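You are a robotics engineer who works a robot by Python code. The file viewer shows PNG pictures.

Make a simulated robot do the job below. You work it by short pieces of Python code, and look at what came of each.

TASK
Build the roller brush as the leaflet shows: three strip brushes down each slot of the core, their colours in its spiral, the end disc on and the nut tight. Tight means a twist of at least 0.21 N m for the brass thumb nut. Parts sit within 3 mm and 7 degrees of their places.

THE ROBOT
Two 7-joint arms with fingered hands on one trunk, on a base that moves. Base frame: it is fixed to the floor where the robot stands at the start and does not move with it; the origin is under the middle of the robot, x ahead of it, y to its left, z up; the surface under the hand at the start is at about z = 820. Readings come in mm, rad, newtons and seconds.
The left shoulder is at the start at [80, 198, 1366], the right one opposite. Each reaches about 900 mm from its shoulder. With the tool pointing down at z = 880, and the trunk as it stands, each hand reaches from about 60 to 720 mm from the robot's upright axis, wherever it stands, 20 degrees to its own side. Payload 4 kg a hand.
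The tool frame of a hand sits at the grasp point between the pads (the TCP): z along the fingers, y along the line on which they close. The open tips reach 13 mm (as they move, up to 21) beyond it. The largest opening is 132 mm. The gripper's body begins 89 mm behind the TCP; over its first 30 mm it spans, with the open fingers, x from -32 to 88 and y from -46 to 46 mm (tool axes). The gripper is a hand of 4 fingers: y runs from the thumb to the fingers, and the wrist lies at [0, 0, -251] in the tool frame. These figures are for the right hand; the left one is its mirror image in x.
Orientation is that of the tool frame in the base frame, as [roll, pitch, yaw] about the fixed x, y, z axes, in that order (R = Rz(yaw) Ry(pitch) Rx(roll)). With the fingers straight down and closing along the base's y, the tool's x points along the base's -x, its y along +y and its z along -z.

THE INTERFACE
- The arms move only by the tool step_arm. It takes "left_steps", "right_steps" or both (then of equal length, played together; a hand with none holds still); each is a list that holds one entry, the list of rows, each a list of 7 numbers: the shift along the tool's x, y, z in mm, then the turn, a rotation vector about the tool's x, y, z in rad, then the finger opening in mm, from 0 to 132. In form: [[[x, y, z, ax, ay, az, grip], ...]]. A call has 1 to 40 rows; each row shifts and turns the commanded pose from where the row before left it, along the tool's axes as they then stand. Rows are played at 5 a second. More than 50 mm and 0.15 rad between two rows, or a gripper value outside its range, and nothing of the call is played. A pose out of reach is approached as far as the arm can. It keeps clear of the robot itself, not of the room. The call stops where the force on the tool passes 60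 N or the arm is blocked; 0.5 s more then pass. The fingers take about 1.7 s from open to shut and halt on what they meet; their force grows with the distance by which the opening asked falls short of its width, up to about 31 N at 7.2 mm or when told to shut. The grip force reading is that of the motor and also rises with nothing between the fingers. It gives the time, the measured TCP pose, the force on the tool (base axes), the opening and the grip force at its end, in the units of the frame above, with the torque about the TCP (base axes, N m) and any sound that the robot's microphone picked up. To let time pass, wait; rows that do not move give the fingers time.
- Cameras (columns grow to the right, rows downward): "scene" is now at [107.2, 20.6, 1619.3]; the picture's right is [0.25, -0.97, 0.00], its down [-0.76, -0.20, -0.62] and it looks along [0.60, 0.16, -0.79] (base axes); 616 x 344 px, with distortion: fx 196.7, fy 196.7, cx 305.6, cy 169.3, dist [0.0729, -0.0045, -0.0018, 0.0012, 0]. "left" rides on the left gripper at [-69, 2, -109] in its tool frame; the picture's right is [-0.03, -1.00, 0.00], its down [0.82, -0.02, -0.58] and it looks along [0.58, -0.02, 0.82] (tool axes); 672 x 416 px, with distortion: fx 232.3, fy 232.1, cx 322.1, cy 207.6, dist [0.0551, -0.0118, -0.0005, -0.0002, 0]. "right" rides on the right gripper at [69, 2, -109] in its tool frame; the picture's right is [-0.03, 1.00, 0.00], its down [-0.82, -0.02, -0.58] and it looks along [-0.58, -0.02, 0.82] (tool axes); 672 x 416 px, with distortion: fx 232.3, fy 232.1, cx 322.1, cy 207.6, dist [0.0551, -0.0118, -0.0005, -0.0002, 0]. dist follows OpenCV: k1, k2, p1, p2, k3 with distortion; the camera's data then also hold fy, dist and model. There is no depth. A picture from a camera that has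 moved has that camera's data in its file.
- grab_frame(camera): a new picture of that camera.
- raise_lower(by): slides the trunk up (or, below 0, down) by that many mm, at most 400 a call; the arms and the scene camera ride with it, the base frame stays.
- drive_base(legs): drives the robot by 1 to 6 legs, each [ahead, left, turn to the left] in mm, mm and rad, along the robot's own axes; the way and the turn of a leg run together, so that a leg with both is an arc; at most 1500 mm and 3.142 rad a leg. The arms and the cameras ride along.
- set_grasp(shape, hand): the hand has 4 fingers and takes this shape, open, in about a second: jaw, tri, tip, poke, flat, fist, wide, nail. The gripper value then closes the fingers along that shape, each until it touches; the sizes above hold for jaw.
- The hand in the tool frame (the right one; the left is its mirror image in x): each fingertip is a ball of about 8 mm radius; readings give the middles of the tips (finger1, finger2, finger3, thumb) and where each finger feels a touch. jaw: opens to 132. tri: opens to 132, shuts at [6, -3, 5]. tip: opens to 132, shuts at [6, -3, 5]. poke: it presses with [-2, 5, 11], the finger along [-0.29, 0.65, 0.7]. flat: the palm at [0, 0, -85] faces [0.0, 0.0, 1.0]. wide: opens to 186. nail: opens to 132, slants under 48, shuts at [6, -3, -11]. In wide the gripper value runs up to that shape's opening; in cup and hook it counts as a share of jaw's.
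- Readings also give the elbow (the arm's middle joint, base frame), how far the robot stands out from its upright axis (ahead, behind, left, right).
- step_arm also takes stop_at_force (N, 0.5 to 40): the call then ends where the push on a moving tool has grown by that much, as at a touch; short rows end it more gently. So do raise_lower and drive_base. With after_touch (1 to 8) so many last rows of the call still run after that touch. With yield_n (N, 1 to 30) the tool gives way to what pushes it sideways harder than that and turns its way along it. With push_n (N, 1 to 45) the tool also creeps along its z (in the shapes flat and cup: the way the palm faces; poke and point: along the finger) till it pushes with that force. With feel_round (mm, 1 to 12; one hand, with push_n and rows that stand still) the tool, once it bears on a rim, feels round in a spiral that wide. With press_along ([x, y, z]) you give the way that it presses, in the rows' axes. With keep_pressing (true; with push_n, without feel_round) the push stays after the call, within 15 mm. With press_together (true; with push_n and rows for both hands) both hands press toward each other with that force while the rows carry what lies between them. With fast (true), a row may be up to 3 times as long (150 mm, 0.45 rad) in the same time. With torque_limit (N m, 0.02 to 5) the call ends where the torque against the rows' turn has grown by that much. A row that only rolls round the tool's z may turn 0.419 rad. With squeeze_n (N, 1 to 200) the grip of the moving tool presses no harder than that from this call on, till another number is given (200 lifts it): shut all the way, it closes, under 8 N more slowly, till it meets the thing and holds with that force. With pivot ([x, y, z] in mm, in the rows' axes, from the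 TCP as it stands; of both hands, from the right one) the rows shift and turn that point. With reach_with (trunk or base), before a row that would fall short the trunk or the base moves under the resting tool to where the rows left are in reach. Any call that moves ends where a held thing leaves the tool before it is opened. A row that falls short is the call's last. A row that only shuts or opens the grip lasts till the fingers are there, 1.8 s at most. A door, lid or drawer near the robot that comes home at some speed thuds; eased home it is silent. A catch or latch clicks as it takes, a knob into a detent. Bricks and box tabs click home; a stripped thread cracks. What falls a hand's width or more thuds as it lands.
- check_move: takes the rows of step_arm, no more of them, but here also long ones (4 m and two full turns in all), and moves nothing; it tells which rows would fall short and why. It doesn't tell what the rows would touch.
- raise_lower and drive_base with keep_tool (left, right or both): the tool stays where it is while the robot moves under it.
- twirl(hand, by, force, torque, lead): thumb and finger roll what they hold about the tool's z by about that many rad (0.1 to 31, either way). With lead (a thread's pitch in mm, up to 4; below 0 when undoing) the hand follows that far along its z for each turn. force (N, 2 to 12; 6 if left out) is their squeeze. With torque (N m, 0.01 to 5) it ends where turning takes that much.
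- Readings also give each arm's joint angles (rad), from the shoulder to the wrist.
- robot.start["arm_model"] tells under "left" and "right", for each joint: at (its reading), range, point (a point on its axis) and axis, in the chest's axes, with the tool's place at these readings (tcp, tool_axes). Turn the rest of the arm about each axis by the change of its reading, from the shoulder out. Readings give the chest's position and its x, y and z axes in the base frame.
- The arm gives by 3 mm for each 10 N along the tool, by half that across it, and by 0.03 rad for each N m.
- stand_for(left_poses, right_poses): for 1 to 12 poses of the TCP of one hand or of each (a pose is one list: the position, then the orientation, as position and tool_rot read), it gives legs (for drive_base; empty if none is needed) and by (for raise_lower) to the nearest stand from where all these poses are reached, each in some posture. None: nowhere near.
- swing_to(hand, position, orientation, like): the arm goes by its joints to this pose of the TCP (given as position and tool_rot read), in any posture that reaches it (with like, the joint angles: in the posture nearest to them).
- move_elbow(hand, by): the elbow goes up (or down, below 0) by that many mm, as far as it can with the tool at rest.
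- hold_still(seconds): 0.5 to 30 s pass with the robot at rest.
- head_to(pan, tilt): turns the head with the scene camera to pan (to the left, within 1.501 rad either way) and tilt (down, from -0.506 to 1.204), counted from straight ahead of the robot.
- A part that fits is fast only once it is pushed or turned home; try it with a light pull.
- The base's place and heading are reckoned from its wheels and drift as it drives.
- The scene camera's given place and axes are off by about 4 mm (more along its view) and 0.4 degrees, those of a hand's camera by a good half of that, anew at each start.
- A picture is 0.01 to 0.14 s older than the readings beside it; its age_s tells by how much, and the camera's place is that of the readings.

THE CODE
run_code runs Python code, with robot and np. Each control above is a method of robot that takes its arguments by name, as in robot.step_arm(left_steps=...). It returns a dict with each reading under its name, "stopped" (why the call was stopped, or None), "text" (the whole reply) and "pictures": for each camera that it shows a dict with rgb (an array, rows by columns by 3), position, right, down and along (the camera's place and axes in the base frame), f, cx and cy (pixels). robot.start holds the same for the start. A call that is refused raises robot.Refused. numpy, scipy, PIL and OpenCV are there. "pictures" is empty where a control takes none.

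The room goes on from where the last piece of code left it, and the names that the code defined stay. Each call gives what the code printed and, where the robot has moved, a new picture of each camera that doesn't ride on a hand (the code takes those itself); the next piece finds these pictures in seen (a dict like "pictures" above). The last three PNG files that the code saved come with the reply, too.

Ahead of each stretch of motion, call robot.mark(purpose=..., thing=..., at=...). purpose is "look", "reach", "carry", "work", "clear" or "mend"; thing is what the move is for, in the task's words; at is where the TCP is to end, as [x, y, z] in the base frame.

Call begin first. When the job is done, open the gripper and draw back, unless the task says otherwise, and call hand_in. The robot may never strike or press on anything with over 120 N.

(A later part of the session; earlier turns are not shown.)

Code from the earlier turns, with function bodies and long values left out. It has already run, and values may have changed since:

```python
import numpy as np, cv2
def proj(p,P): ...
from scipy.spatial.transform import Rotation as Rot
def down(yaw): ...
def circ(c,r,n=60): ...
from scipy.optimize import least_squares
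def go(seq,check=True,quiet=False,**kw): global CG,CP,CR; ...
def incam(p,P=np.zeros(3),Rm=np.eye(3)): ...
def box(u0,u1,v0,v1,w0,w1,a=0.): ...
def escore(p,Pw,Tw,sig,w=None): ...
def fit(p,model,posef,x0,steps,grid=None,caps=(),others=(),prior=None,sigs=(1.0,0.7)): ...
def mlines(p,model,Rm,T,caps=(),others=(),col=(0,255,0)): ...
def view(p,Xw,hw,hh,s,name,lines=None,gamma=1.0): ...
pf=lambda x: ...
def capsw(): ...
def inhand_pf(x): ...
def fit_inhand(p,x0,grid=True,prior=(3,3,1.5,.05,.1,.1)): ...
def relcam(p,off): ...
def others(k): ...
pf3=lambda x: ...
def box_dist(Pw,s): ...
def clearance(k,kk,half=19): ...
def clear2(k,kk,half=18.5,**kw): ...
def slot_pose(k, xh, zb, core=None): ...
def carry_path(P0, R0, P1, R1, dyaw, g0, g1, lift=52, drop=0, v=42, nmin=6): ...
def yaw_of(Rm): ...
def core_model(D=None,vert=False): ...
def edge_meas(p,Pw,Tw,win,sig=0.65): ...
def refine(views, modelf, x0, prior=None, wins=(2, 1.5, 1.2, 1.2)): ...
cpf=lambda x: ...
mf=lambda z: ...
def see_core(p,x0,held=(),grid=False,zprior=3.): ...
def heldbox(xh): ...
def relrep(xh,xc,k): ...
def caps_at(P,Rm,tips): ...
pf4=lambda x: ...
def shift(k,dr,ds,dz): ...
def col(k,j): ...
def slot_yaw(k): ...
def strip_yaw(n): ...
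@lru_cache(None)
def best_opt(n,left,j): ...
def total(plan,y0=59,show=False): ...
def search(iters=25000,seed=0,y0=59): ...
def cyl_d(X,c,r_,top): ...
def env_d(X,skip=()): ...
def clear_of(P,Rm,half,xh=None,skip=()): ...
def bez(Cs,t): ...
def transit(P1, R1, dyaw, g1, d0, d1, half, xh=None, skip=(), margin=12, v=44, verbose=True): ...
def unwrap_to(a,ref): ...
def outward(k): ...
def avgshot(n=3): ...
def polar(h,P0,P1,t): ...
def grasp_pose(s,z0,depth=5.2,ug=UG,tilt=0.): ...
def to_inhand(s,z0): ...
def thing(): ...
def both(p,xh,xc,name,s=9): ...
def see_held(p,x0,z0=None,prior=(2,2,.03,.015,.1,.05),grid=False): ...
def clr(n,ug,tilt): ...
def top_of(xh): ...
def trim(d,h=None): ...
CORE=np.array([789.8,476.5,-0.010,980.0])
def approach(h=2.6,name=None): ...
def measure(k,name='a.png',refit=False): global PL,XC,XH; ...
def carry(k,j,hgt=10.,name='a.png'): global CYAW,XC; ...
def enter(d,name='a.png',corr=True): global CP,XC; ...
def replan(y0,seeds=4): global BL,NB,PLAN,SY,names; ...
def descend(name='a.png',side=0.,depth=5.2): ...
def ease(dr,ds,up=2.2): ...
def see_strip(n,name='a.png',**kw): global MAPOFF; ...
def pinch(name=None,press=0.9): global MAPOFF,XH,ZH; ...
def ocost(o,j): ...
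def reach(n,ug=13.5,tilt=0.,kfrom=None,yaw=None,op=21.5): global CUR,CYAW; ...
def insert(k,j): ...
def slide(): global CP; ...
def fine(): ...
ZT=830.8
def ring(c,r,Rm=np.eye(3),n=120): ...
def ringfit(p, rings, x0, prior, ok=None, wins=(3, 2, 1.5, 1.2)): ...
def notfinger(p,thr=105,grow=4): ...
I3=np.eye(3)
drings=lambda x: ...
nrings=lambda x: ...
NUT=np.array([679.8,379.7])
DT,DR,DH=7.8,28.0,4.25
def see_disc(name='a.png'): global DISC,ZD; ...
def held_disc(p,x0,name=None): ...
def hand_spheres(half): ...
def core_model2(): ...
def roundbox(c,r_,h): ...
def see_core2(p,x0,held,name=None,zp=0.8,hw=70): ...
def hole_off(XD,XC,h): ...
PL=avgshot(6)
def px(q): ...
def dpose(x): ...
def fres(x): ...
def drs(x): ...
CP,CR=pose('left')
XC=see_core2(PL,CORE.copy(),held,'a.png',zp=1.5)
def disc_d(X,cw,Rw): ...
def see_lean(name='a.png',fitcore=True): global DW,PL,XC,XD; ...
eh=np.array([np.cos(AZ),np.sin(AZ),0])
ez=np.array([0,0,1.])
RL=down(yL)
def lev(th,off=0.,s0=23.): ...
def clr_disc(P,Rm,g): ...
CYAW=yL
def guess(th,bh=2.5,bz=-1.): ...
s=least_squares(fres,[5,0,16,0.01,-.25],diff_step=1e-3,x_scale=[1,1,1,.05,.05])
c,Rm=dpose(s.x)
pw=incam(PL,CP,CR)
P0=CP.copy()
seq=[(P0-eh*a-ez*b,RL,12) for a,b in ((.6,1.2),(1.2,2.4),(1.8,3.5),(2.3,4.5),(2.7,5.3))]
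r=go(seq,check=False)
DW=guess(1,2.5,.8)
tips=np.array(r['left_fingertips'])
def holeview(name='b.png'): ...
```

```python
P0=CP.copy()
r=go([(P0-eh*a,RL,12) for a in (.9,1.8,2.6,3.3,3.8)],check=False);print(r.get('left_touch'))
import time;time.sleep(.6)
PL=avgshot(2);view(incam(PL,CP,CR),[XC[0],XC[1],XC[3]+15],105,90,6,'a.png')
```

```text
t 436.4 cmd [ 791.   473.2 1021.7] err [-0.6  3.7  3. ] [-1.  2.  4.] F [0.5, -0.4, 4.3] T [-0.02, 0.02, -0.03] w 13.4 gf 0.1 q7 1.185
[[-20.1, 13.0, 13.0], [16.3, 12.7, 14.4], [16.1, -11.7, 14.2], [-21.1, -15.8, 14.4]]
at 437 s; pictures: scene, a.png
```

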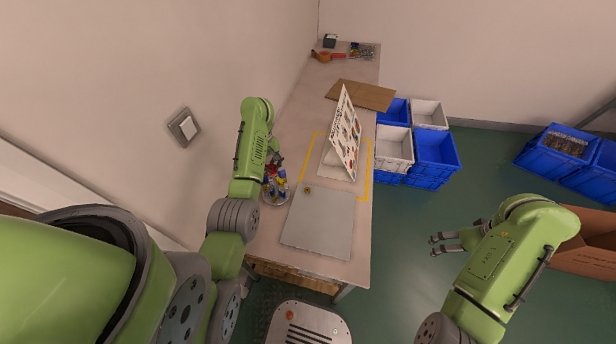

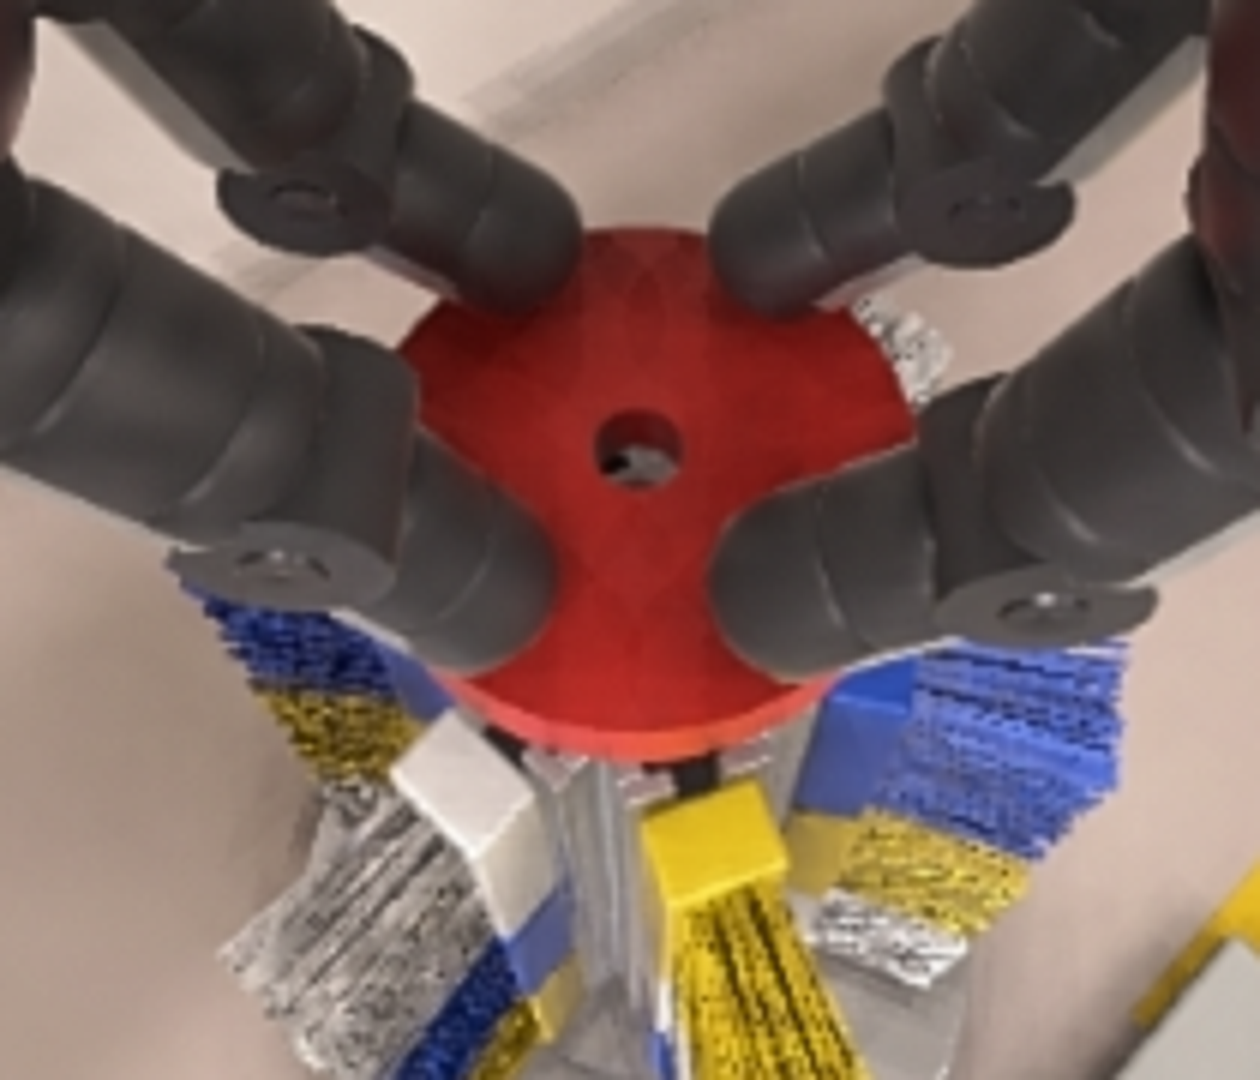

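```python
DW=guess(1,3,1.5);see_lean();holeview()
tips=np.array(r['left_fingertips']);print(tips);print(np.c_[disc_d(CP+tips@CR.T,*DW)[0],disc_d(CP+tips@CR.T,*DW)[1]].round(1))
```

```text
core [788.519 474.438  -0.026 975.427] [0.13 0.1  0.   0.49] 0.33
rms 0.29 tilt 1.0 low side az -42.0 bottom centre rel stud top [ 2.1 -0.8  1.7] lowest rim [ 23.2 -19.2  24.2]
[[-17.8  14.3   6. ]
 [ 17.1  13.9   4.7]
 [ 17.9 -14.2   5. ]
 [-18.  -13.9   5.7]]
[[  7.5 -17.5  14.5  -7.5]
 [  9.4  17.3  14.1  -9.4]
 [  8.9  18.1 -14.   -8.9]
 [  7.6 -17.7 -13.7  -7.6]]
at 437 s; pictures: a.png, b.png
```

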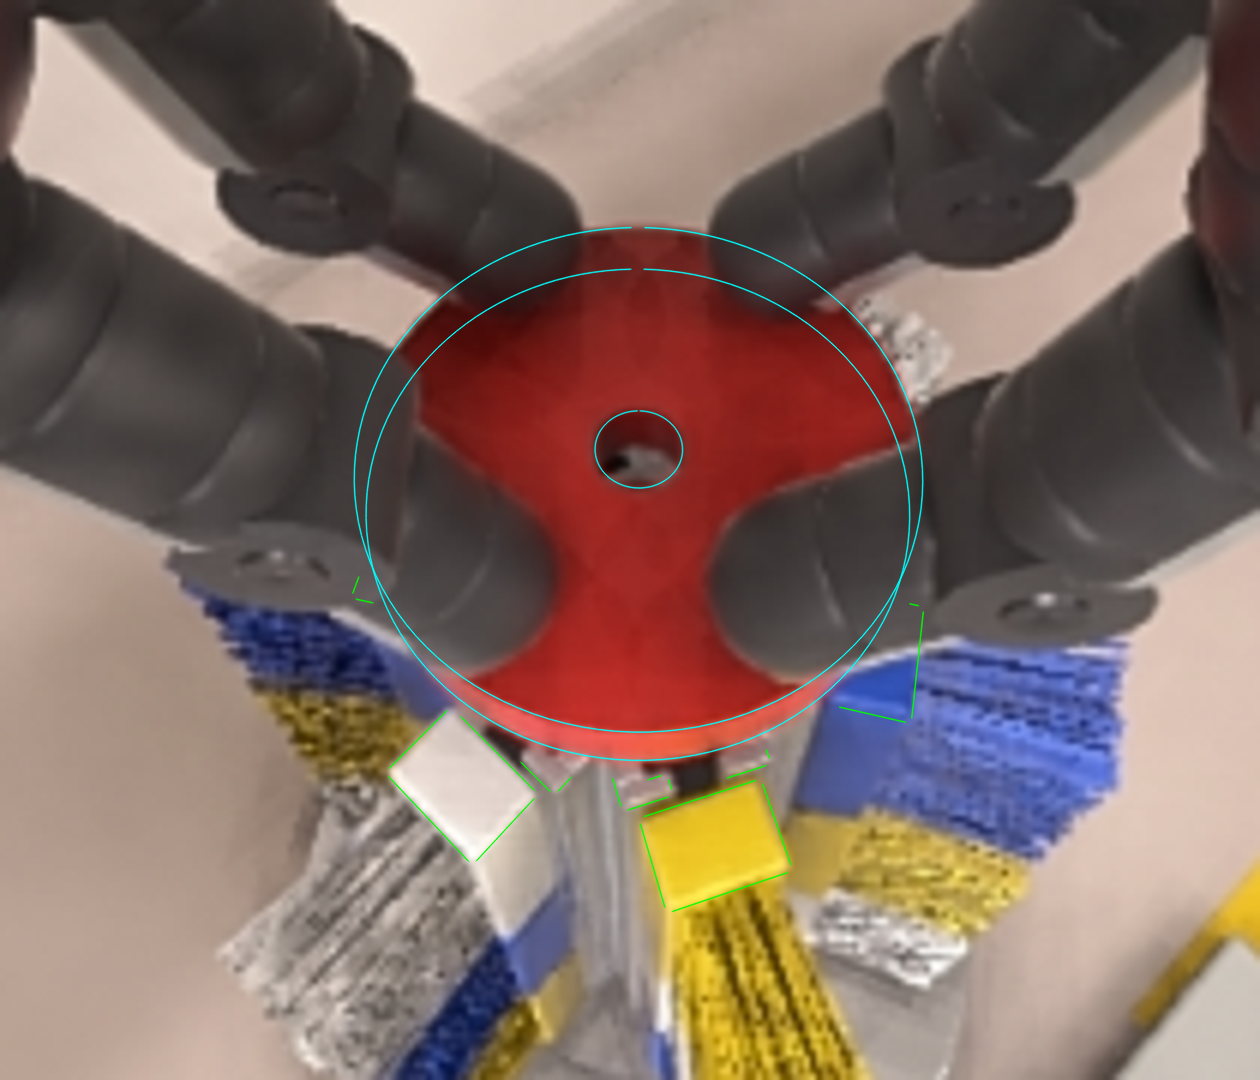

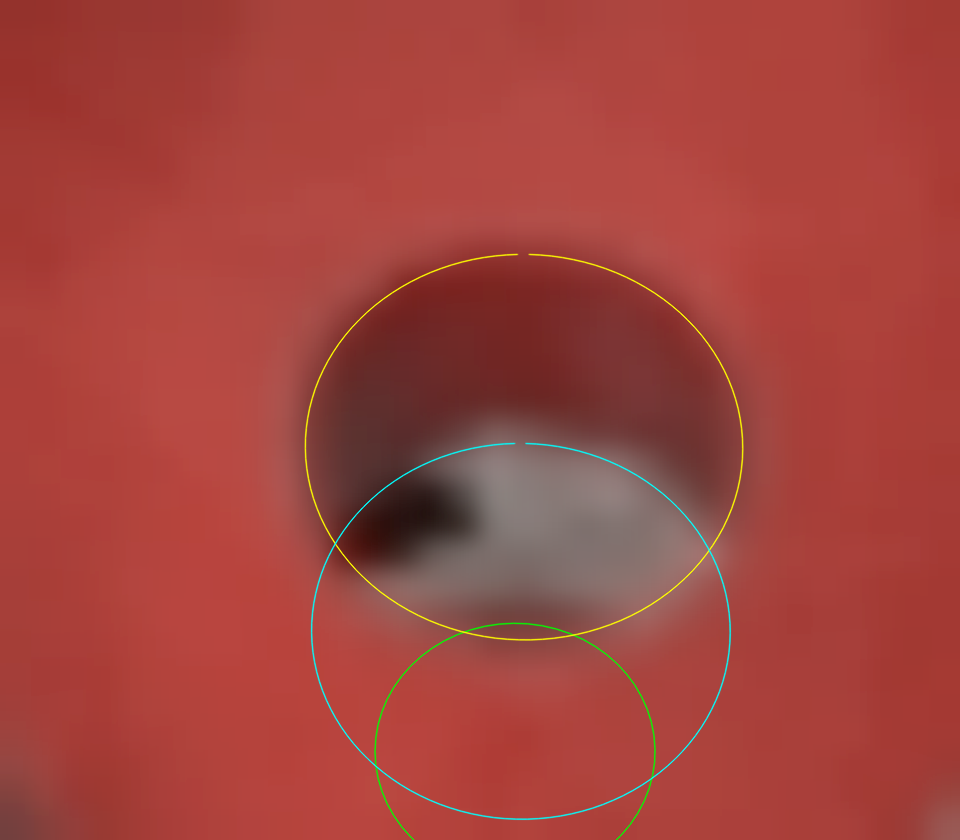

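```python
P0=CP.copy()
r=go([(P0-eh*a,RL,12) for a in (1.2,2.4,3.4,4.2)],check=False);print(r.get('left_touch'))
time.sleep(.6)
PL=avgshot(2);view(incam(PL,CP,CR),[XC[0],XC[1],XC[3]+15],105,90,6,'a.png')
```

```text
t 437.8 cmd [ 787.1  474.6 1021.7] err [0.8 0.8 1.7] [0. 2. 1.] F [-0.2, -0.6, 0.7] T [0.02, 0.02, -0.01] w 12.2 gf 0.0 q7 1.183
None
at 438 s; pictures: scene, a.png
```

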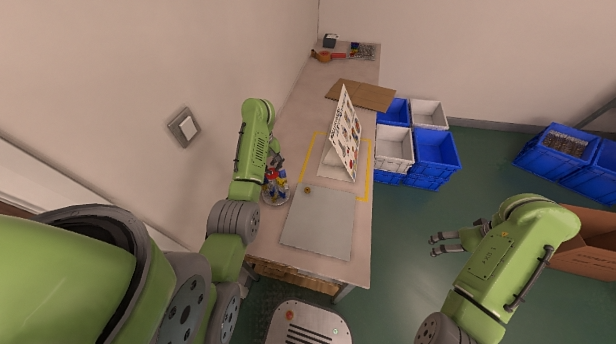

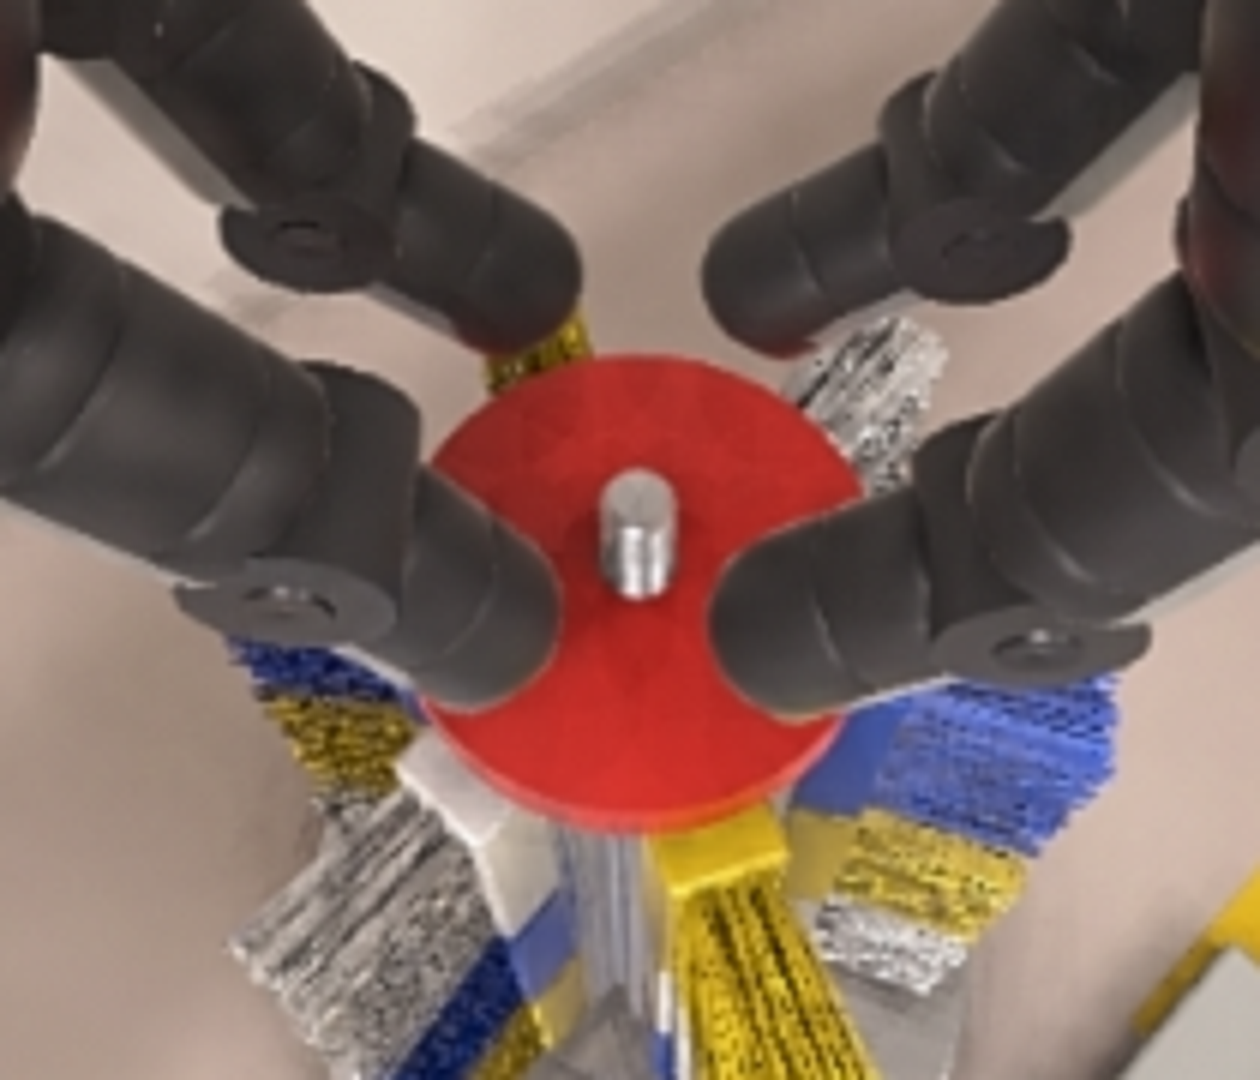

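```python
def see_top(name='a.png',x0=None,extra_ok=None,stud=True):
    # the disc on the core (top ring), in the CMD frame
    global TOP
    pw=incam(PL,CP,CR);x0=TOP if x0 is None else x0;nf=notfinger(pw,grow=4)
    ok=nf if extra_ok is None else (lambda uv:nf(uv)&extra_ok(uv))
    rings=lambda x:[(x[:3],DR,I3,'far'),(np.array(x[:3])-[0,0,DT],DR,I3,'near')]
    x,e=ringfit(pw,rings,x0,[5,5,2],ok,wins=(4,2.5,1.5,1.2));print('disc top',x.round(2),round(e,2));TOP=x
    if name: view(pw,x,70,62,9,name,lines=[circ(x,DR),circ(x-[0,0,DT],DR),(circ(x+[0,0,23.7-DT],2.9),(0,255,255)),(circ(x,4),(0,255,255))])
    return x
PL=avgshot(6);XC=see_core2(PL,XC+[0,0,0,1.5],[([box(-29,29,-7.8,7.8,0,8.5,a) for a in np.arange(6)*np.pi/6],I3,np.array([XC[0],XC[1],977.]))],zp=1.5)
see_top('a.png',[XC[0],XC[1],XC[3]+DT])
for yd in (140,160,180,200,220,240): print(yd,round(clear_of(np.array([*NUT,ZT+13.5]),down(np.radians(yd)),22),1),end=' | ')
```

```text
core [788.106 474.49   -0.021 978.738] [0.22 0.14 0.01 0.9 ] 0.34
disc top [789.45 474.14 984.7 ] 0.18
140 22.6 | 160 27.6 | 180 28.7 | 200 27.3 | 220 28.5 | 240 25.8 |
at 438 s; pictures: a.png
```

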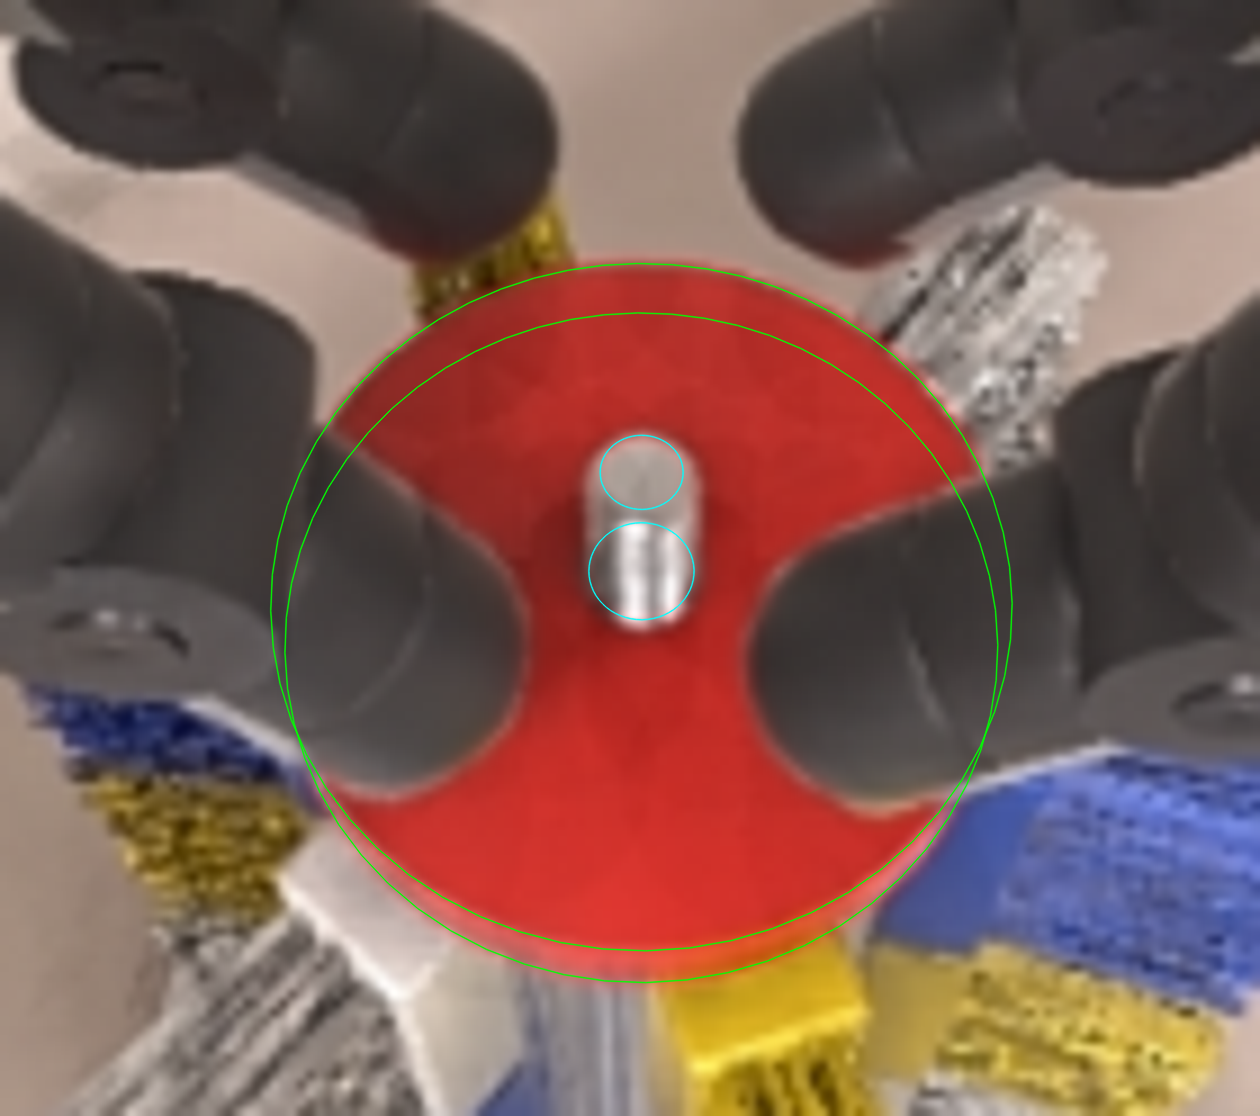

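```python
CP=CP+[.5,.3,2.0];TOP=TOP+[.5,.3,2.0]
_env=env_d
def env_d(X,skip=()): return np.minimum(_env(X,skip),cyl_d(X,CORE,28.5,CORE[3]+8))
y1=np.radians(195);R1=down(y1);Pg=np.array([*NUT,ZT+13.6])
seq=transit(Pg+[0,0,24],R1,y1-CYAW,29,[-.6,-.5,.45],[0,0,1],20,margin=18)
print([round(float(clear_of(P,Rm,g/2+8)),1) for P,Rm,g in seq])
robot.mark(purpose='reach',thing='brass thumb nut',at=list(map(float,Pg)))
r=go(seq);CYAW=y1
NR,NT,NH=15.0,12.0,4.25
def see_nut(name='a.png',x0=None,free=False):
    global NUT,ZN
    p=incam(avgshot(),CP,CR)
    rings=lambda x:[([x[0],x[1],x[2]+x[5]],x[4],I3,'all'),([x[0],x[1],x[2]],x[4],I3,'near'),([x[0],x[1],x[2]+x[5]],x[3],I3,'all')]
    x,e=ringfit(p,rings,[*NUT,ZT,NH,NR,NT],[5,5,.7 if free else 2,1,1 if free else .01,2 if free else .01],notfinger(p),wins=(5,3,2,1.5,1.2));print('nut',x.round(2),round(e,2));NUT=x[:2];ZN=x[2]
    view(p,[x[0],x[1],837],80,60,8,name,lines=[circ(c,r_) for c,r_,_,_ in rings(x)]);return p
p=see_nut(free=True)
```

```text
path (220, 25, 0, 0.08, 0.95) rows 11 len 321 top 1058.0
[16.4, 27.4, 52.5, 59.6, 34.8, 27.5, 27.4, 30.5, 30.0, 29.2, 29.1]
t 440.3 cmd [679.8 379.7 868.4] err [-1.5  2.2 -0.9] [-5.  3.  3.] F [0.0, -0.3, -0.3] T [-0.01, 0.03, 0.0] w 27.4 gf 0.1 q7 2.426
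nut [682.2  381.45 830.83   4.38  15.34   9.  ] 0.28
at 440 s; pictures: scene, a.png
```

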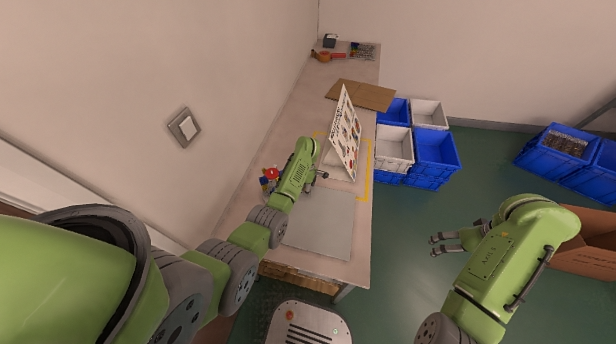

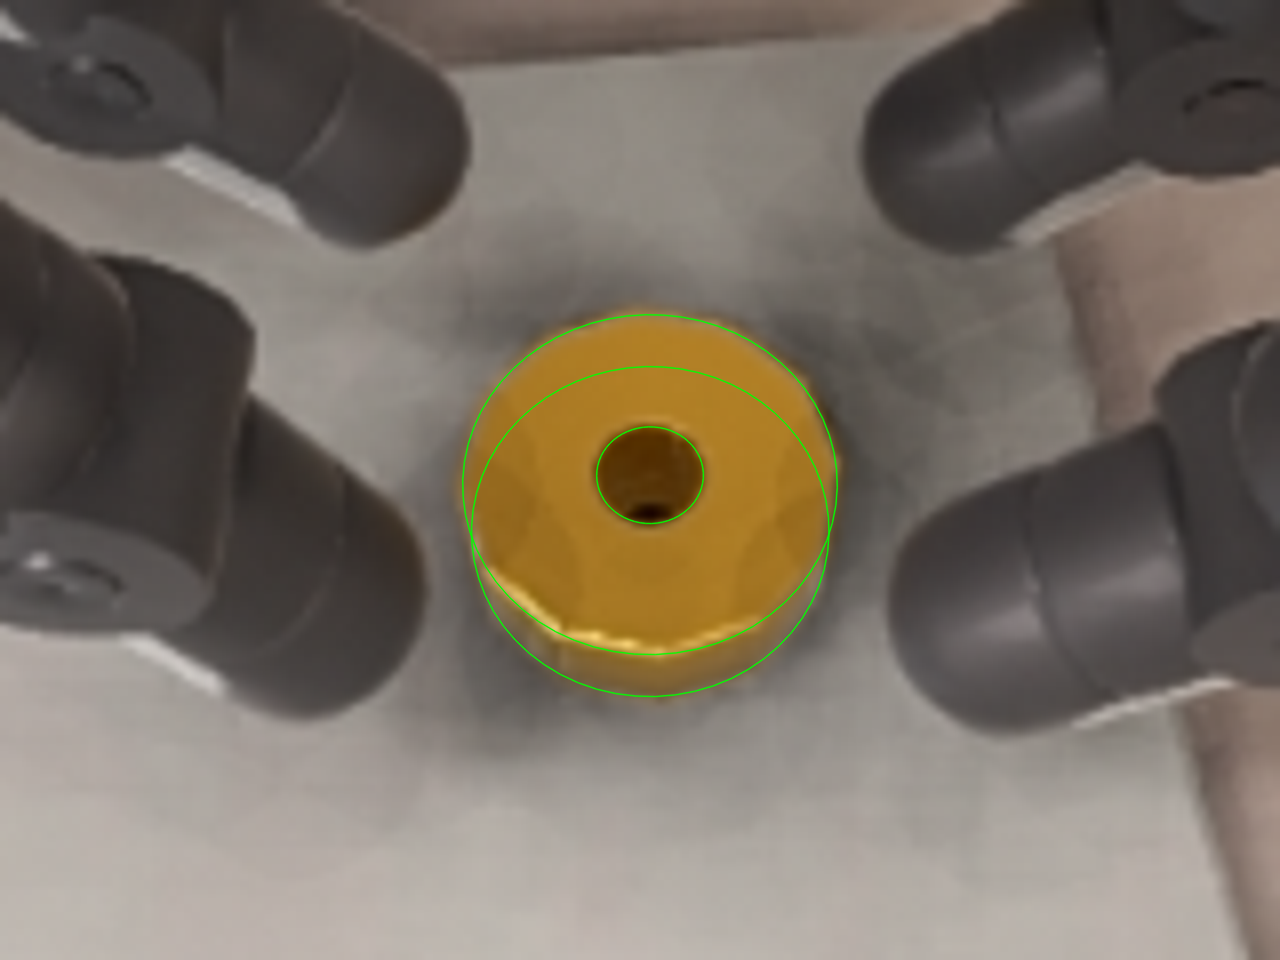

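```python
NT=12.6
def see_nut(name='a.png',z0=None):
    global NUT,ZN
    p=incam(avgshot(),CP,CR)
    rings=lambda x:[(x[:3],x[4],I3,'all'),(x[:3],x[3],I3,'all')]
    x,e=ringfit(p,rings,[*NUT,ZT+NT,NH,14.9],[5,5,.5,1,.5],notfinger(p),wins=(4,2.5,1.5,1.2));print('nut',x.round(2),round(e,2));NUT=x[:2];ZN=x[2]-NT
    view(p,x[:3],80,60,8,name,lines=[circ(c,r_) for c,r_,_,_ in rings(x)]+[(circ(x[:3]-[0,0,NT],x[4]),(0,255,255)),(circ(x[:3]-[0,0,NT],x[3]),(0,255,255))]);return p
NUT=np.array([680.4,380.9]);see_nut('b.png')
Pg=np.array([*NUT,ZT+14.0])
r=go([(Pg+[0,0,z_],CR,29) for z_ in (16,9,4,1.2,0)]);print(r.get('left_touch'),r.get('left_fingertips'))
p=see_nut();print(CR.T@(np.array([*NUT,ZN+NT])-CP))
```

```text
nut [680.48 380.93 843.41   4.27  14.94] 0.28
t 441.6 cmd [680.5 380.9 844.8] err [-0.4  1.9 -0.8] [-2.  2.  2.] F [0.1, -0.3, -0.2] T [-0.02, -0.01, 0.02] w 27.4 gf 0.0 q7 2.459
None [[-18.0, 23.3, 5.3], [18.6, 22.6, 4.6], [17.9, -23.0, 6.5], [-17.7, -22.7, 6.3]]
nut [679.38 381.93 843.36   4.28  14.08] 0.19
[-0.80161789 -1.25333391  1.43998789]
at 442 s; pictures: scene, b.png, a.png
```

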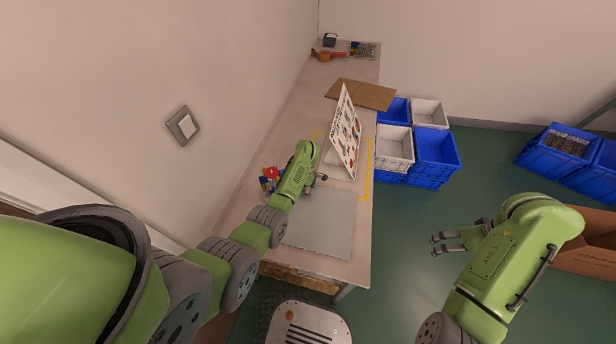

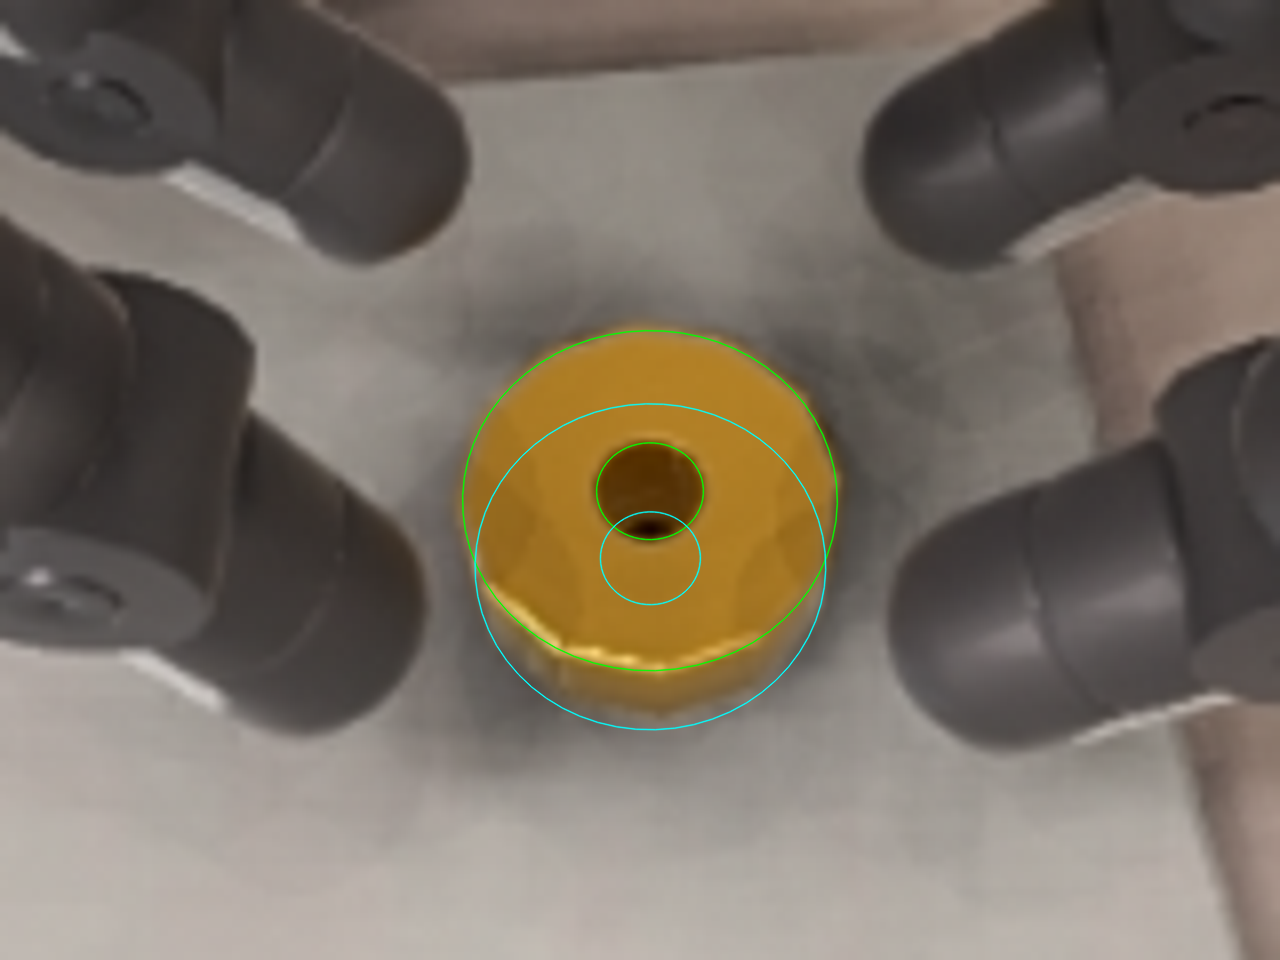

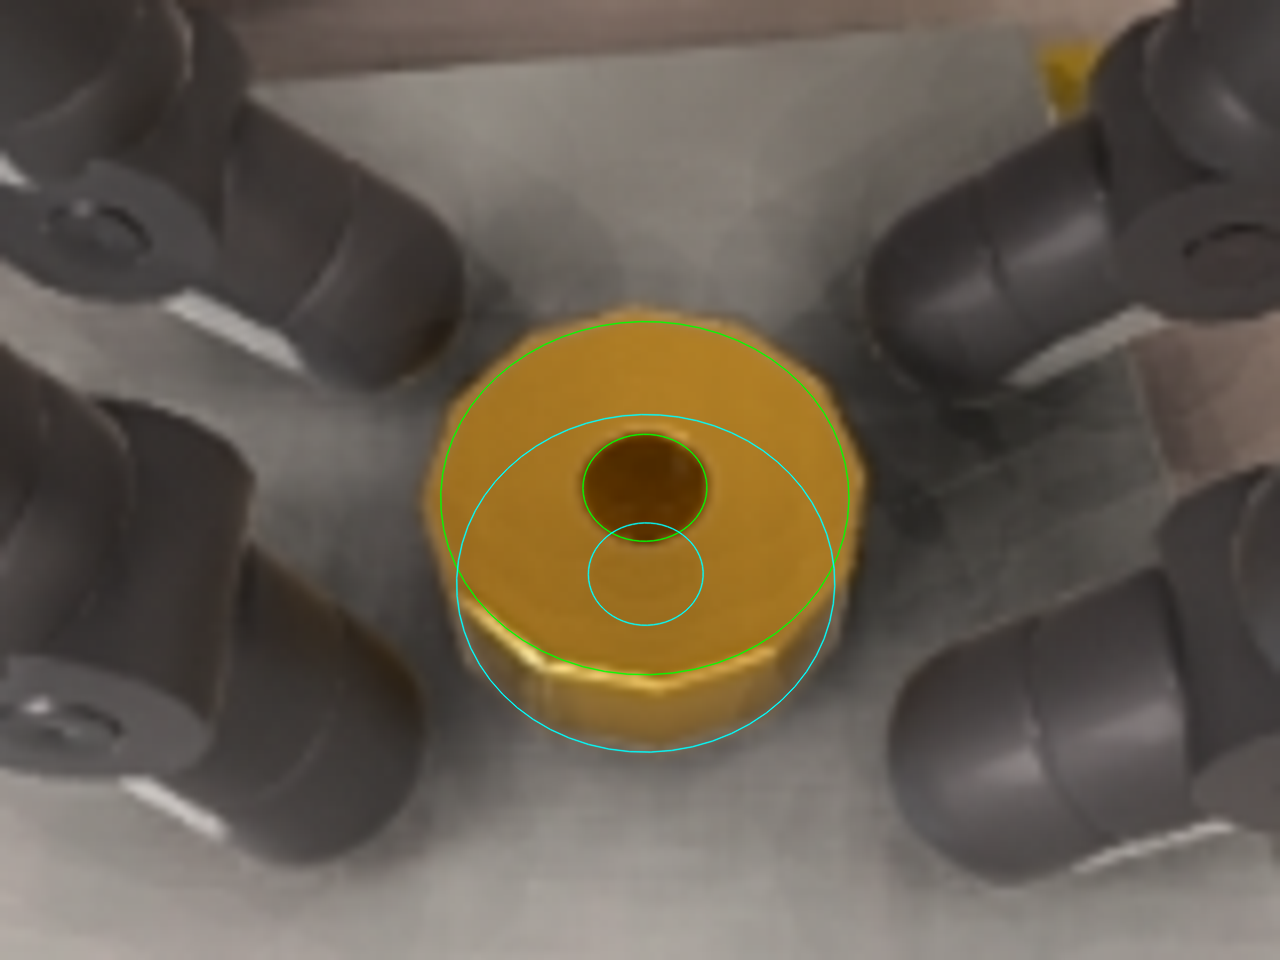

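```python
P=CP+CR@[-.5,-.9,0]
r=go([(P,CR,24),(P,CR,0)],check=False,squeeze_n=14);print(r.get('left_touch'),r.get('left_fingertips'))
def poly12(c,ap,ph,Rm):
    t=ph+np.arange(13)*np.pi/6;return np.array(c)+(ap/np.cos(np.pi/12))*np.c_[np.cos(t),np.sin(t),0*t]@Rm.T
def held_nut(p,x0,name=None):
    pt=incam(p)
    def rings(x):
        Rm=Rot.from_rotvec([x[3],x[4],0]).as_matrix();c=np.array(x[:3])
        return [(c+Rm@[0,0,.4],15.05,Rm,'far'),(c,4.27,Rm,'all'),(c+Rm@[0,0,11.3],15.0,Rm,'near')]
    x,e=ringfit(pt,rings,x0,[4,4,1,.03,.03],notfinger(pt,grow=2),wins=(3,2,1.5,1.2));print('held nut',x.round(3),round(e,2))
    if name: view(pt,x[:3],70,60,8,name,lines=[ring(c,r_,Rm)[0] for c,r_,Rm,_ in rings(x)])
    return x
XN=held_nut(avgshot(),[0,0,1.7,0,0],'a.png')
```

```text
t 442.9 cmd [679.8 381.7 844.8] err [ 0.4  1.8 -1.7] [-3.  2.  0.] F [0.5, -0.2, 0.9] T [0.02, -0.01, 0.01] w 4.2 gf 2.9 q7 2.457
[[-12.9, 8.4, 5.9], [13.3, 8.6, 6.0], [15.3, -4.6, 8.4], [-12.4, -5.6, 6.0]] [[-17.8, 11.7, 6.1], [18.3, 13.6, 6.2], [18.6, -9.0, 5.6], [-18.5, -10.5, 5.4]]
held nut [ 1.093  1.092  1.381  0.005 -0.011] 0.11
at 443 s; pictures: scene, a.png
```

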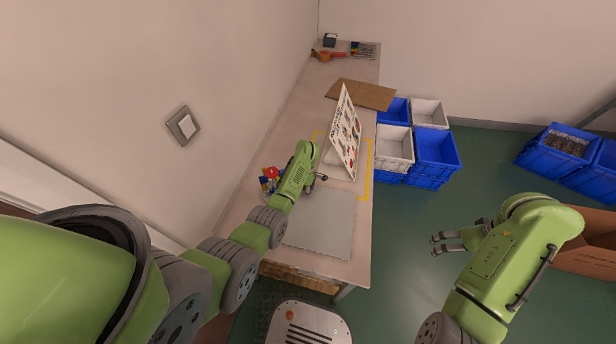

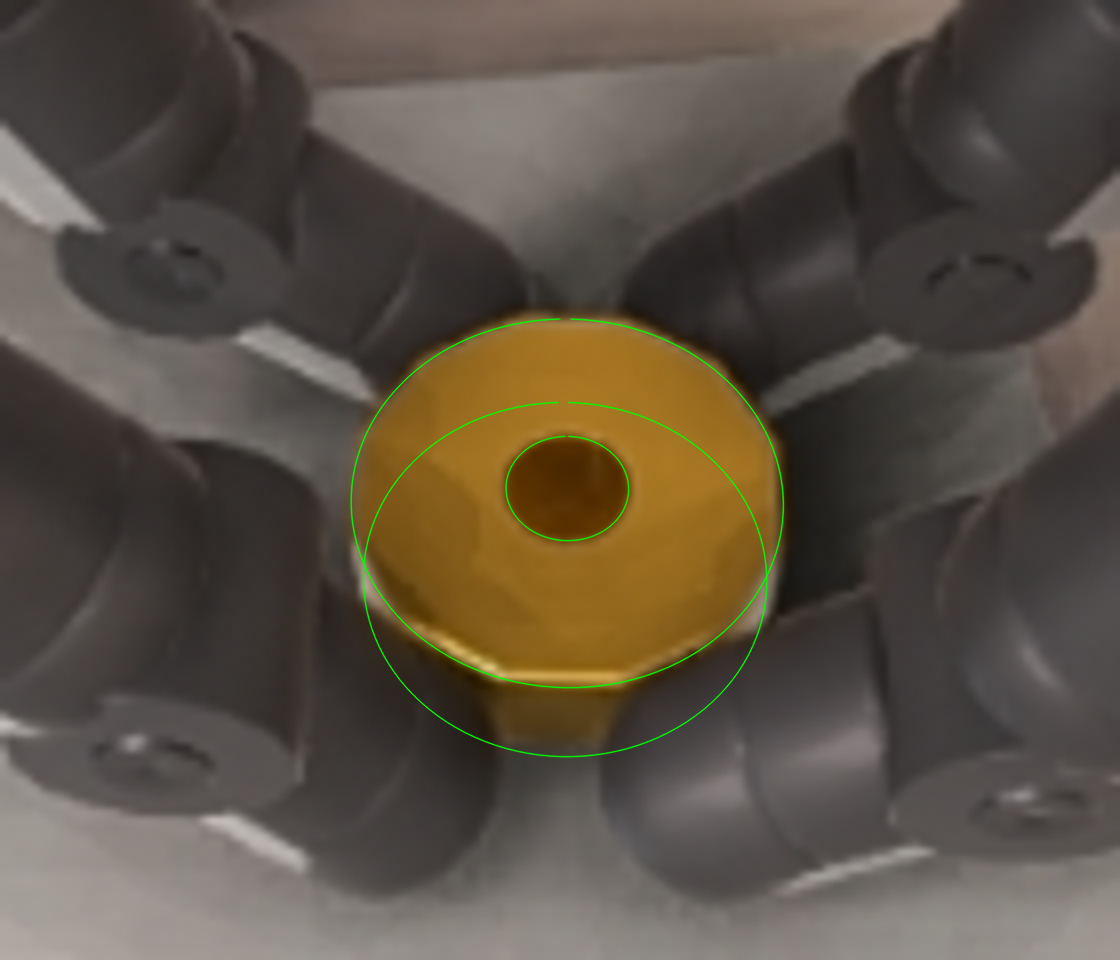

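```python
robot.mark(purpose='carry',thing='brass thumb nut',at=[float(TOP[0]),float(TOP[1]),float(TOP[2]+27)])
P0=CP.copy();r=go([(P0+[0,0,z_],CR,0) for z_ in (0,0,2,6,11)],check=False);print(r.get('left_touch'),r.get('left_fingertips'))
XN=held_nut(avgshot(),XN,'a.png')
```

```text
t 444.2 cmd [679.8 381.7 855.8] err [-0.6  0.2 -0.5] [-3.  0.  2.] F [-0.2, 0.0, -0.3] T [0.0, 0.0, -0.02] w 0.0 gf 14.1 q7 2.435
[[-14.0, 3.1, 3.3], [13.9, 2.4, 3.3], [14.6, -3.2, 2.4], [-15.4, -0.5, 3.3]] [[-18.6, 4.9, 2.5], [18.1, 5.3, 2.6], [18.5, -5.0, 3.1], [-20.5, -2.3, 2.9]]
held nut [ 1.6   -0.331 -0.851  0.001 -0.032] 0.16
at 444 s; pictures: scene, a.png
```

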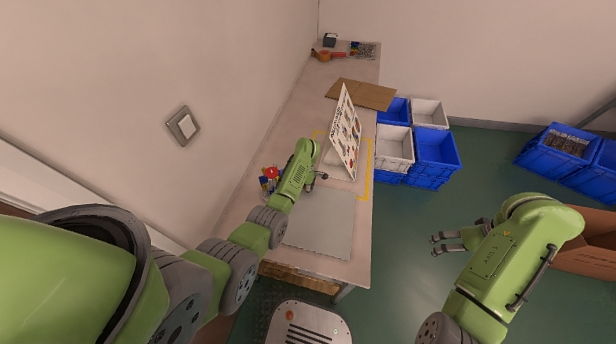

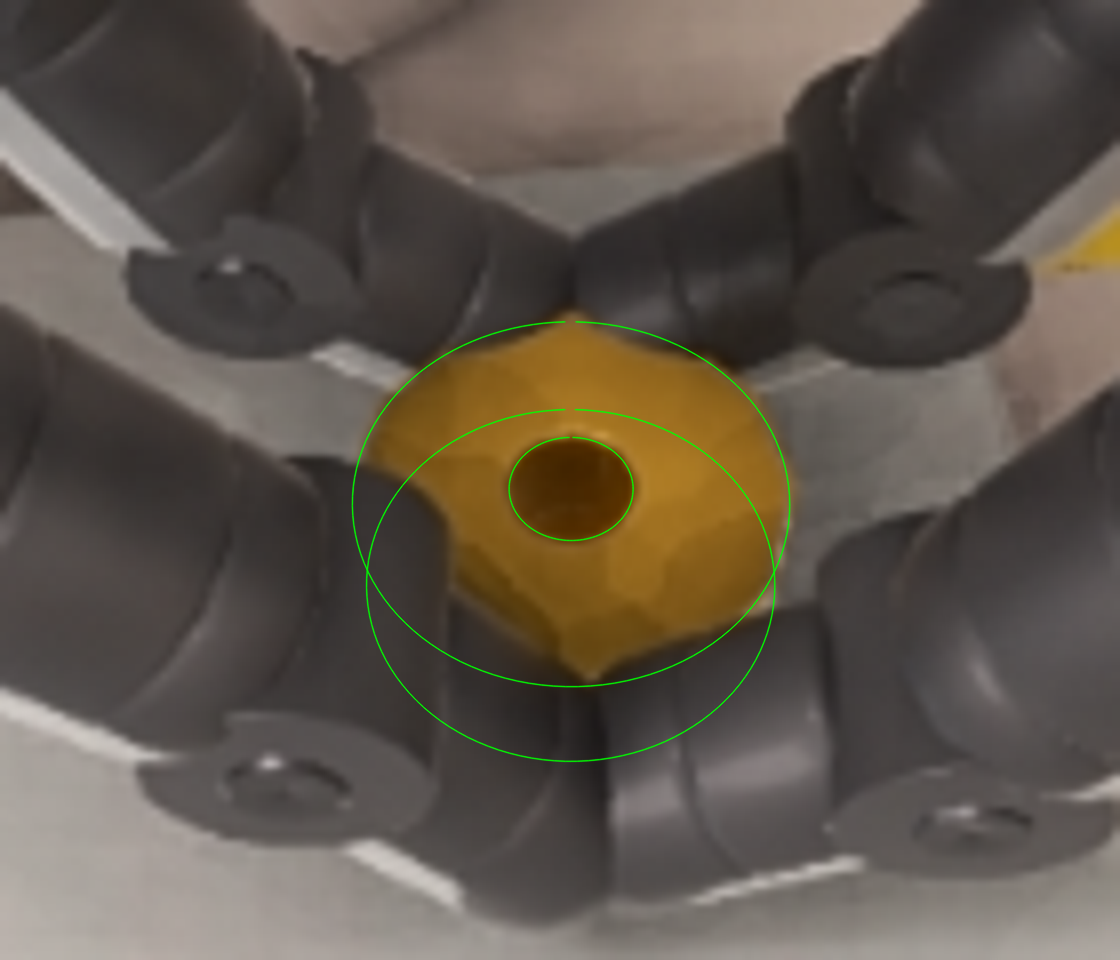

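```python
SH=15.9
y1=np.radians(250);R1=down(y1);P1=np.array([TOP[0],TOP[1],TOP[2]+SH+7+11.2])-R1@[XN[0],XN[1],0]
EXTRA=np.array([[0,0,6,5.5]]+[[10*np.cos(a),10*np.sin(a),6,5.5] for a in np.arange(0,6.28,.8)])
seq=transit(P1+[0,0,2],R1,y1-CYAW,0,[0,0,1],[0,0,1],6,margin=16,v=38)+[(P1,R1,0)]
print([round(float(clear_of(P,Rm,6)),1) for P,Rm,g in seq])
r=go(seq);CYAW=y1;print(r.get('left_touch'),r['left joints allow a turn about the tool\'s z of'])
PL=avgshot(5);XN=held_nut(PL,XN,'b.png')
def redmask(p):
    a=p['rgb'].astype(int);m=((a[...,0]>a[...,1]*1.9)&(a[...,0]>a[...,2]*1.7)&(a[...,1]<a[...,2]*1.5+8)&(a[...,0]>60)).astype(np.uint8)
    return m
def notnut(p,grow=3):
    a=p['rgb'].astype(int);pt=incam(p);m=np.zeros(a.shape[:2],np.uint8)
    q=np.vstack([proj(pt,ring(XN[:3]+[0,0,z_],15.6)[0]) for z_ in (0,12)]);cv2.fillConvexPoly(m,cv2.convexHull(q.astype(np.int32)),1);m=cv2.dilate(m,np.ones((2*grow+1,)*2,np.uint8))
    return lambda uv:m[np.clip(uv[:,1].round().astype(int),0,415),np.clip(uv[:,0].round().astype(int),0,671)]==0
TOP0=TOP.copy();see_top('a.png',extra_ok=notnut(PL))
print('nut bottom vs stud top',(CP+CR@(XN[:3]+[0,0,12])-TOP-[0,0,SH]).round(2))
```

```text
path (100, 25, 60, 0.08, 0.95) rows 11 len 265 top 1038.0
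[35.5, 36.8, 38.3, 33.3, 19.8, 20.8, 29.7, 25.1, 23.1, 17.5, 8.7, 6.7]
t 446.9 cmd [ 789.7  472.8 1020.8] err [ 0.2  2.  -0.3] [-0.  3. -4.] F [0.6, 0.5, -0.2] T [0.0, -0.06, 0.0] w 0.0 gf 14.3 q7 2.506
[[-13.6, 2.6, 2.6], [14.0, 1.8, 2.9], [13.9, -2.4, 2.5], [-14.9, -0.3, 3.6]] [5.934, -0.349]
held nut [ 1.376 -0.561 -1.273 -0.011 -0.019] 0.16
disc top [789.26 474.95 986.59] 0.11
nut bottom vs stud top [ 0.39 -0.64  7.59]
at 447 s; pictures: scene, b.png, a.png
```

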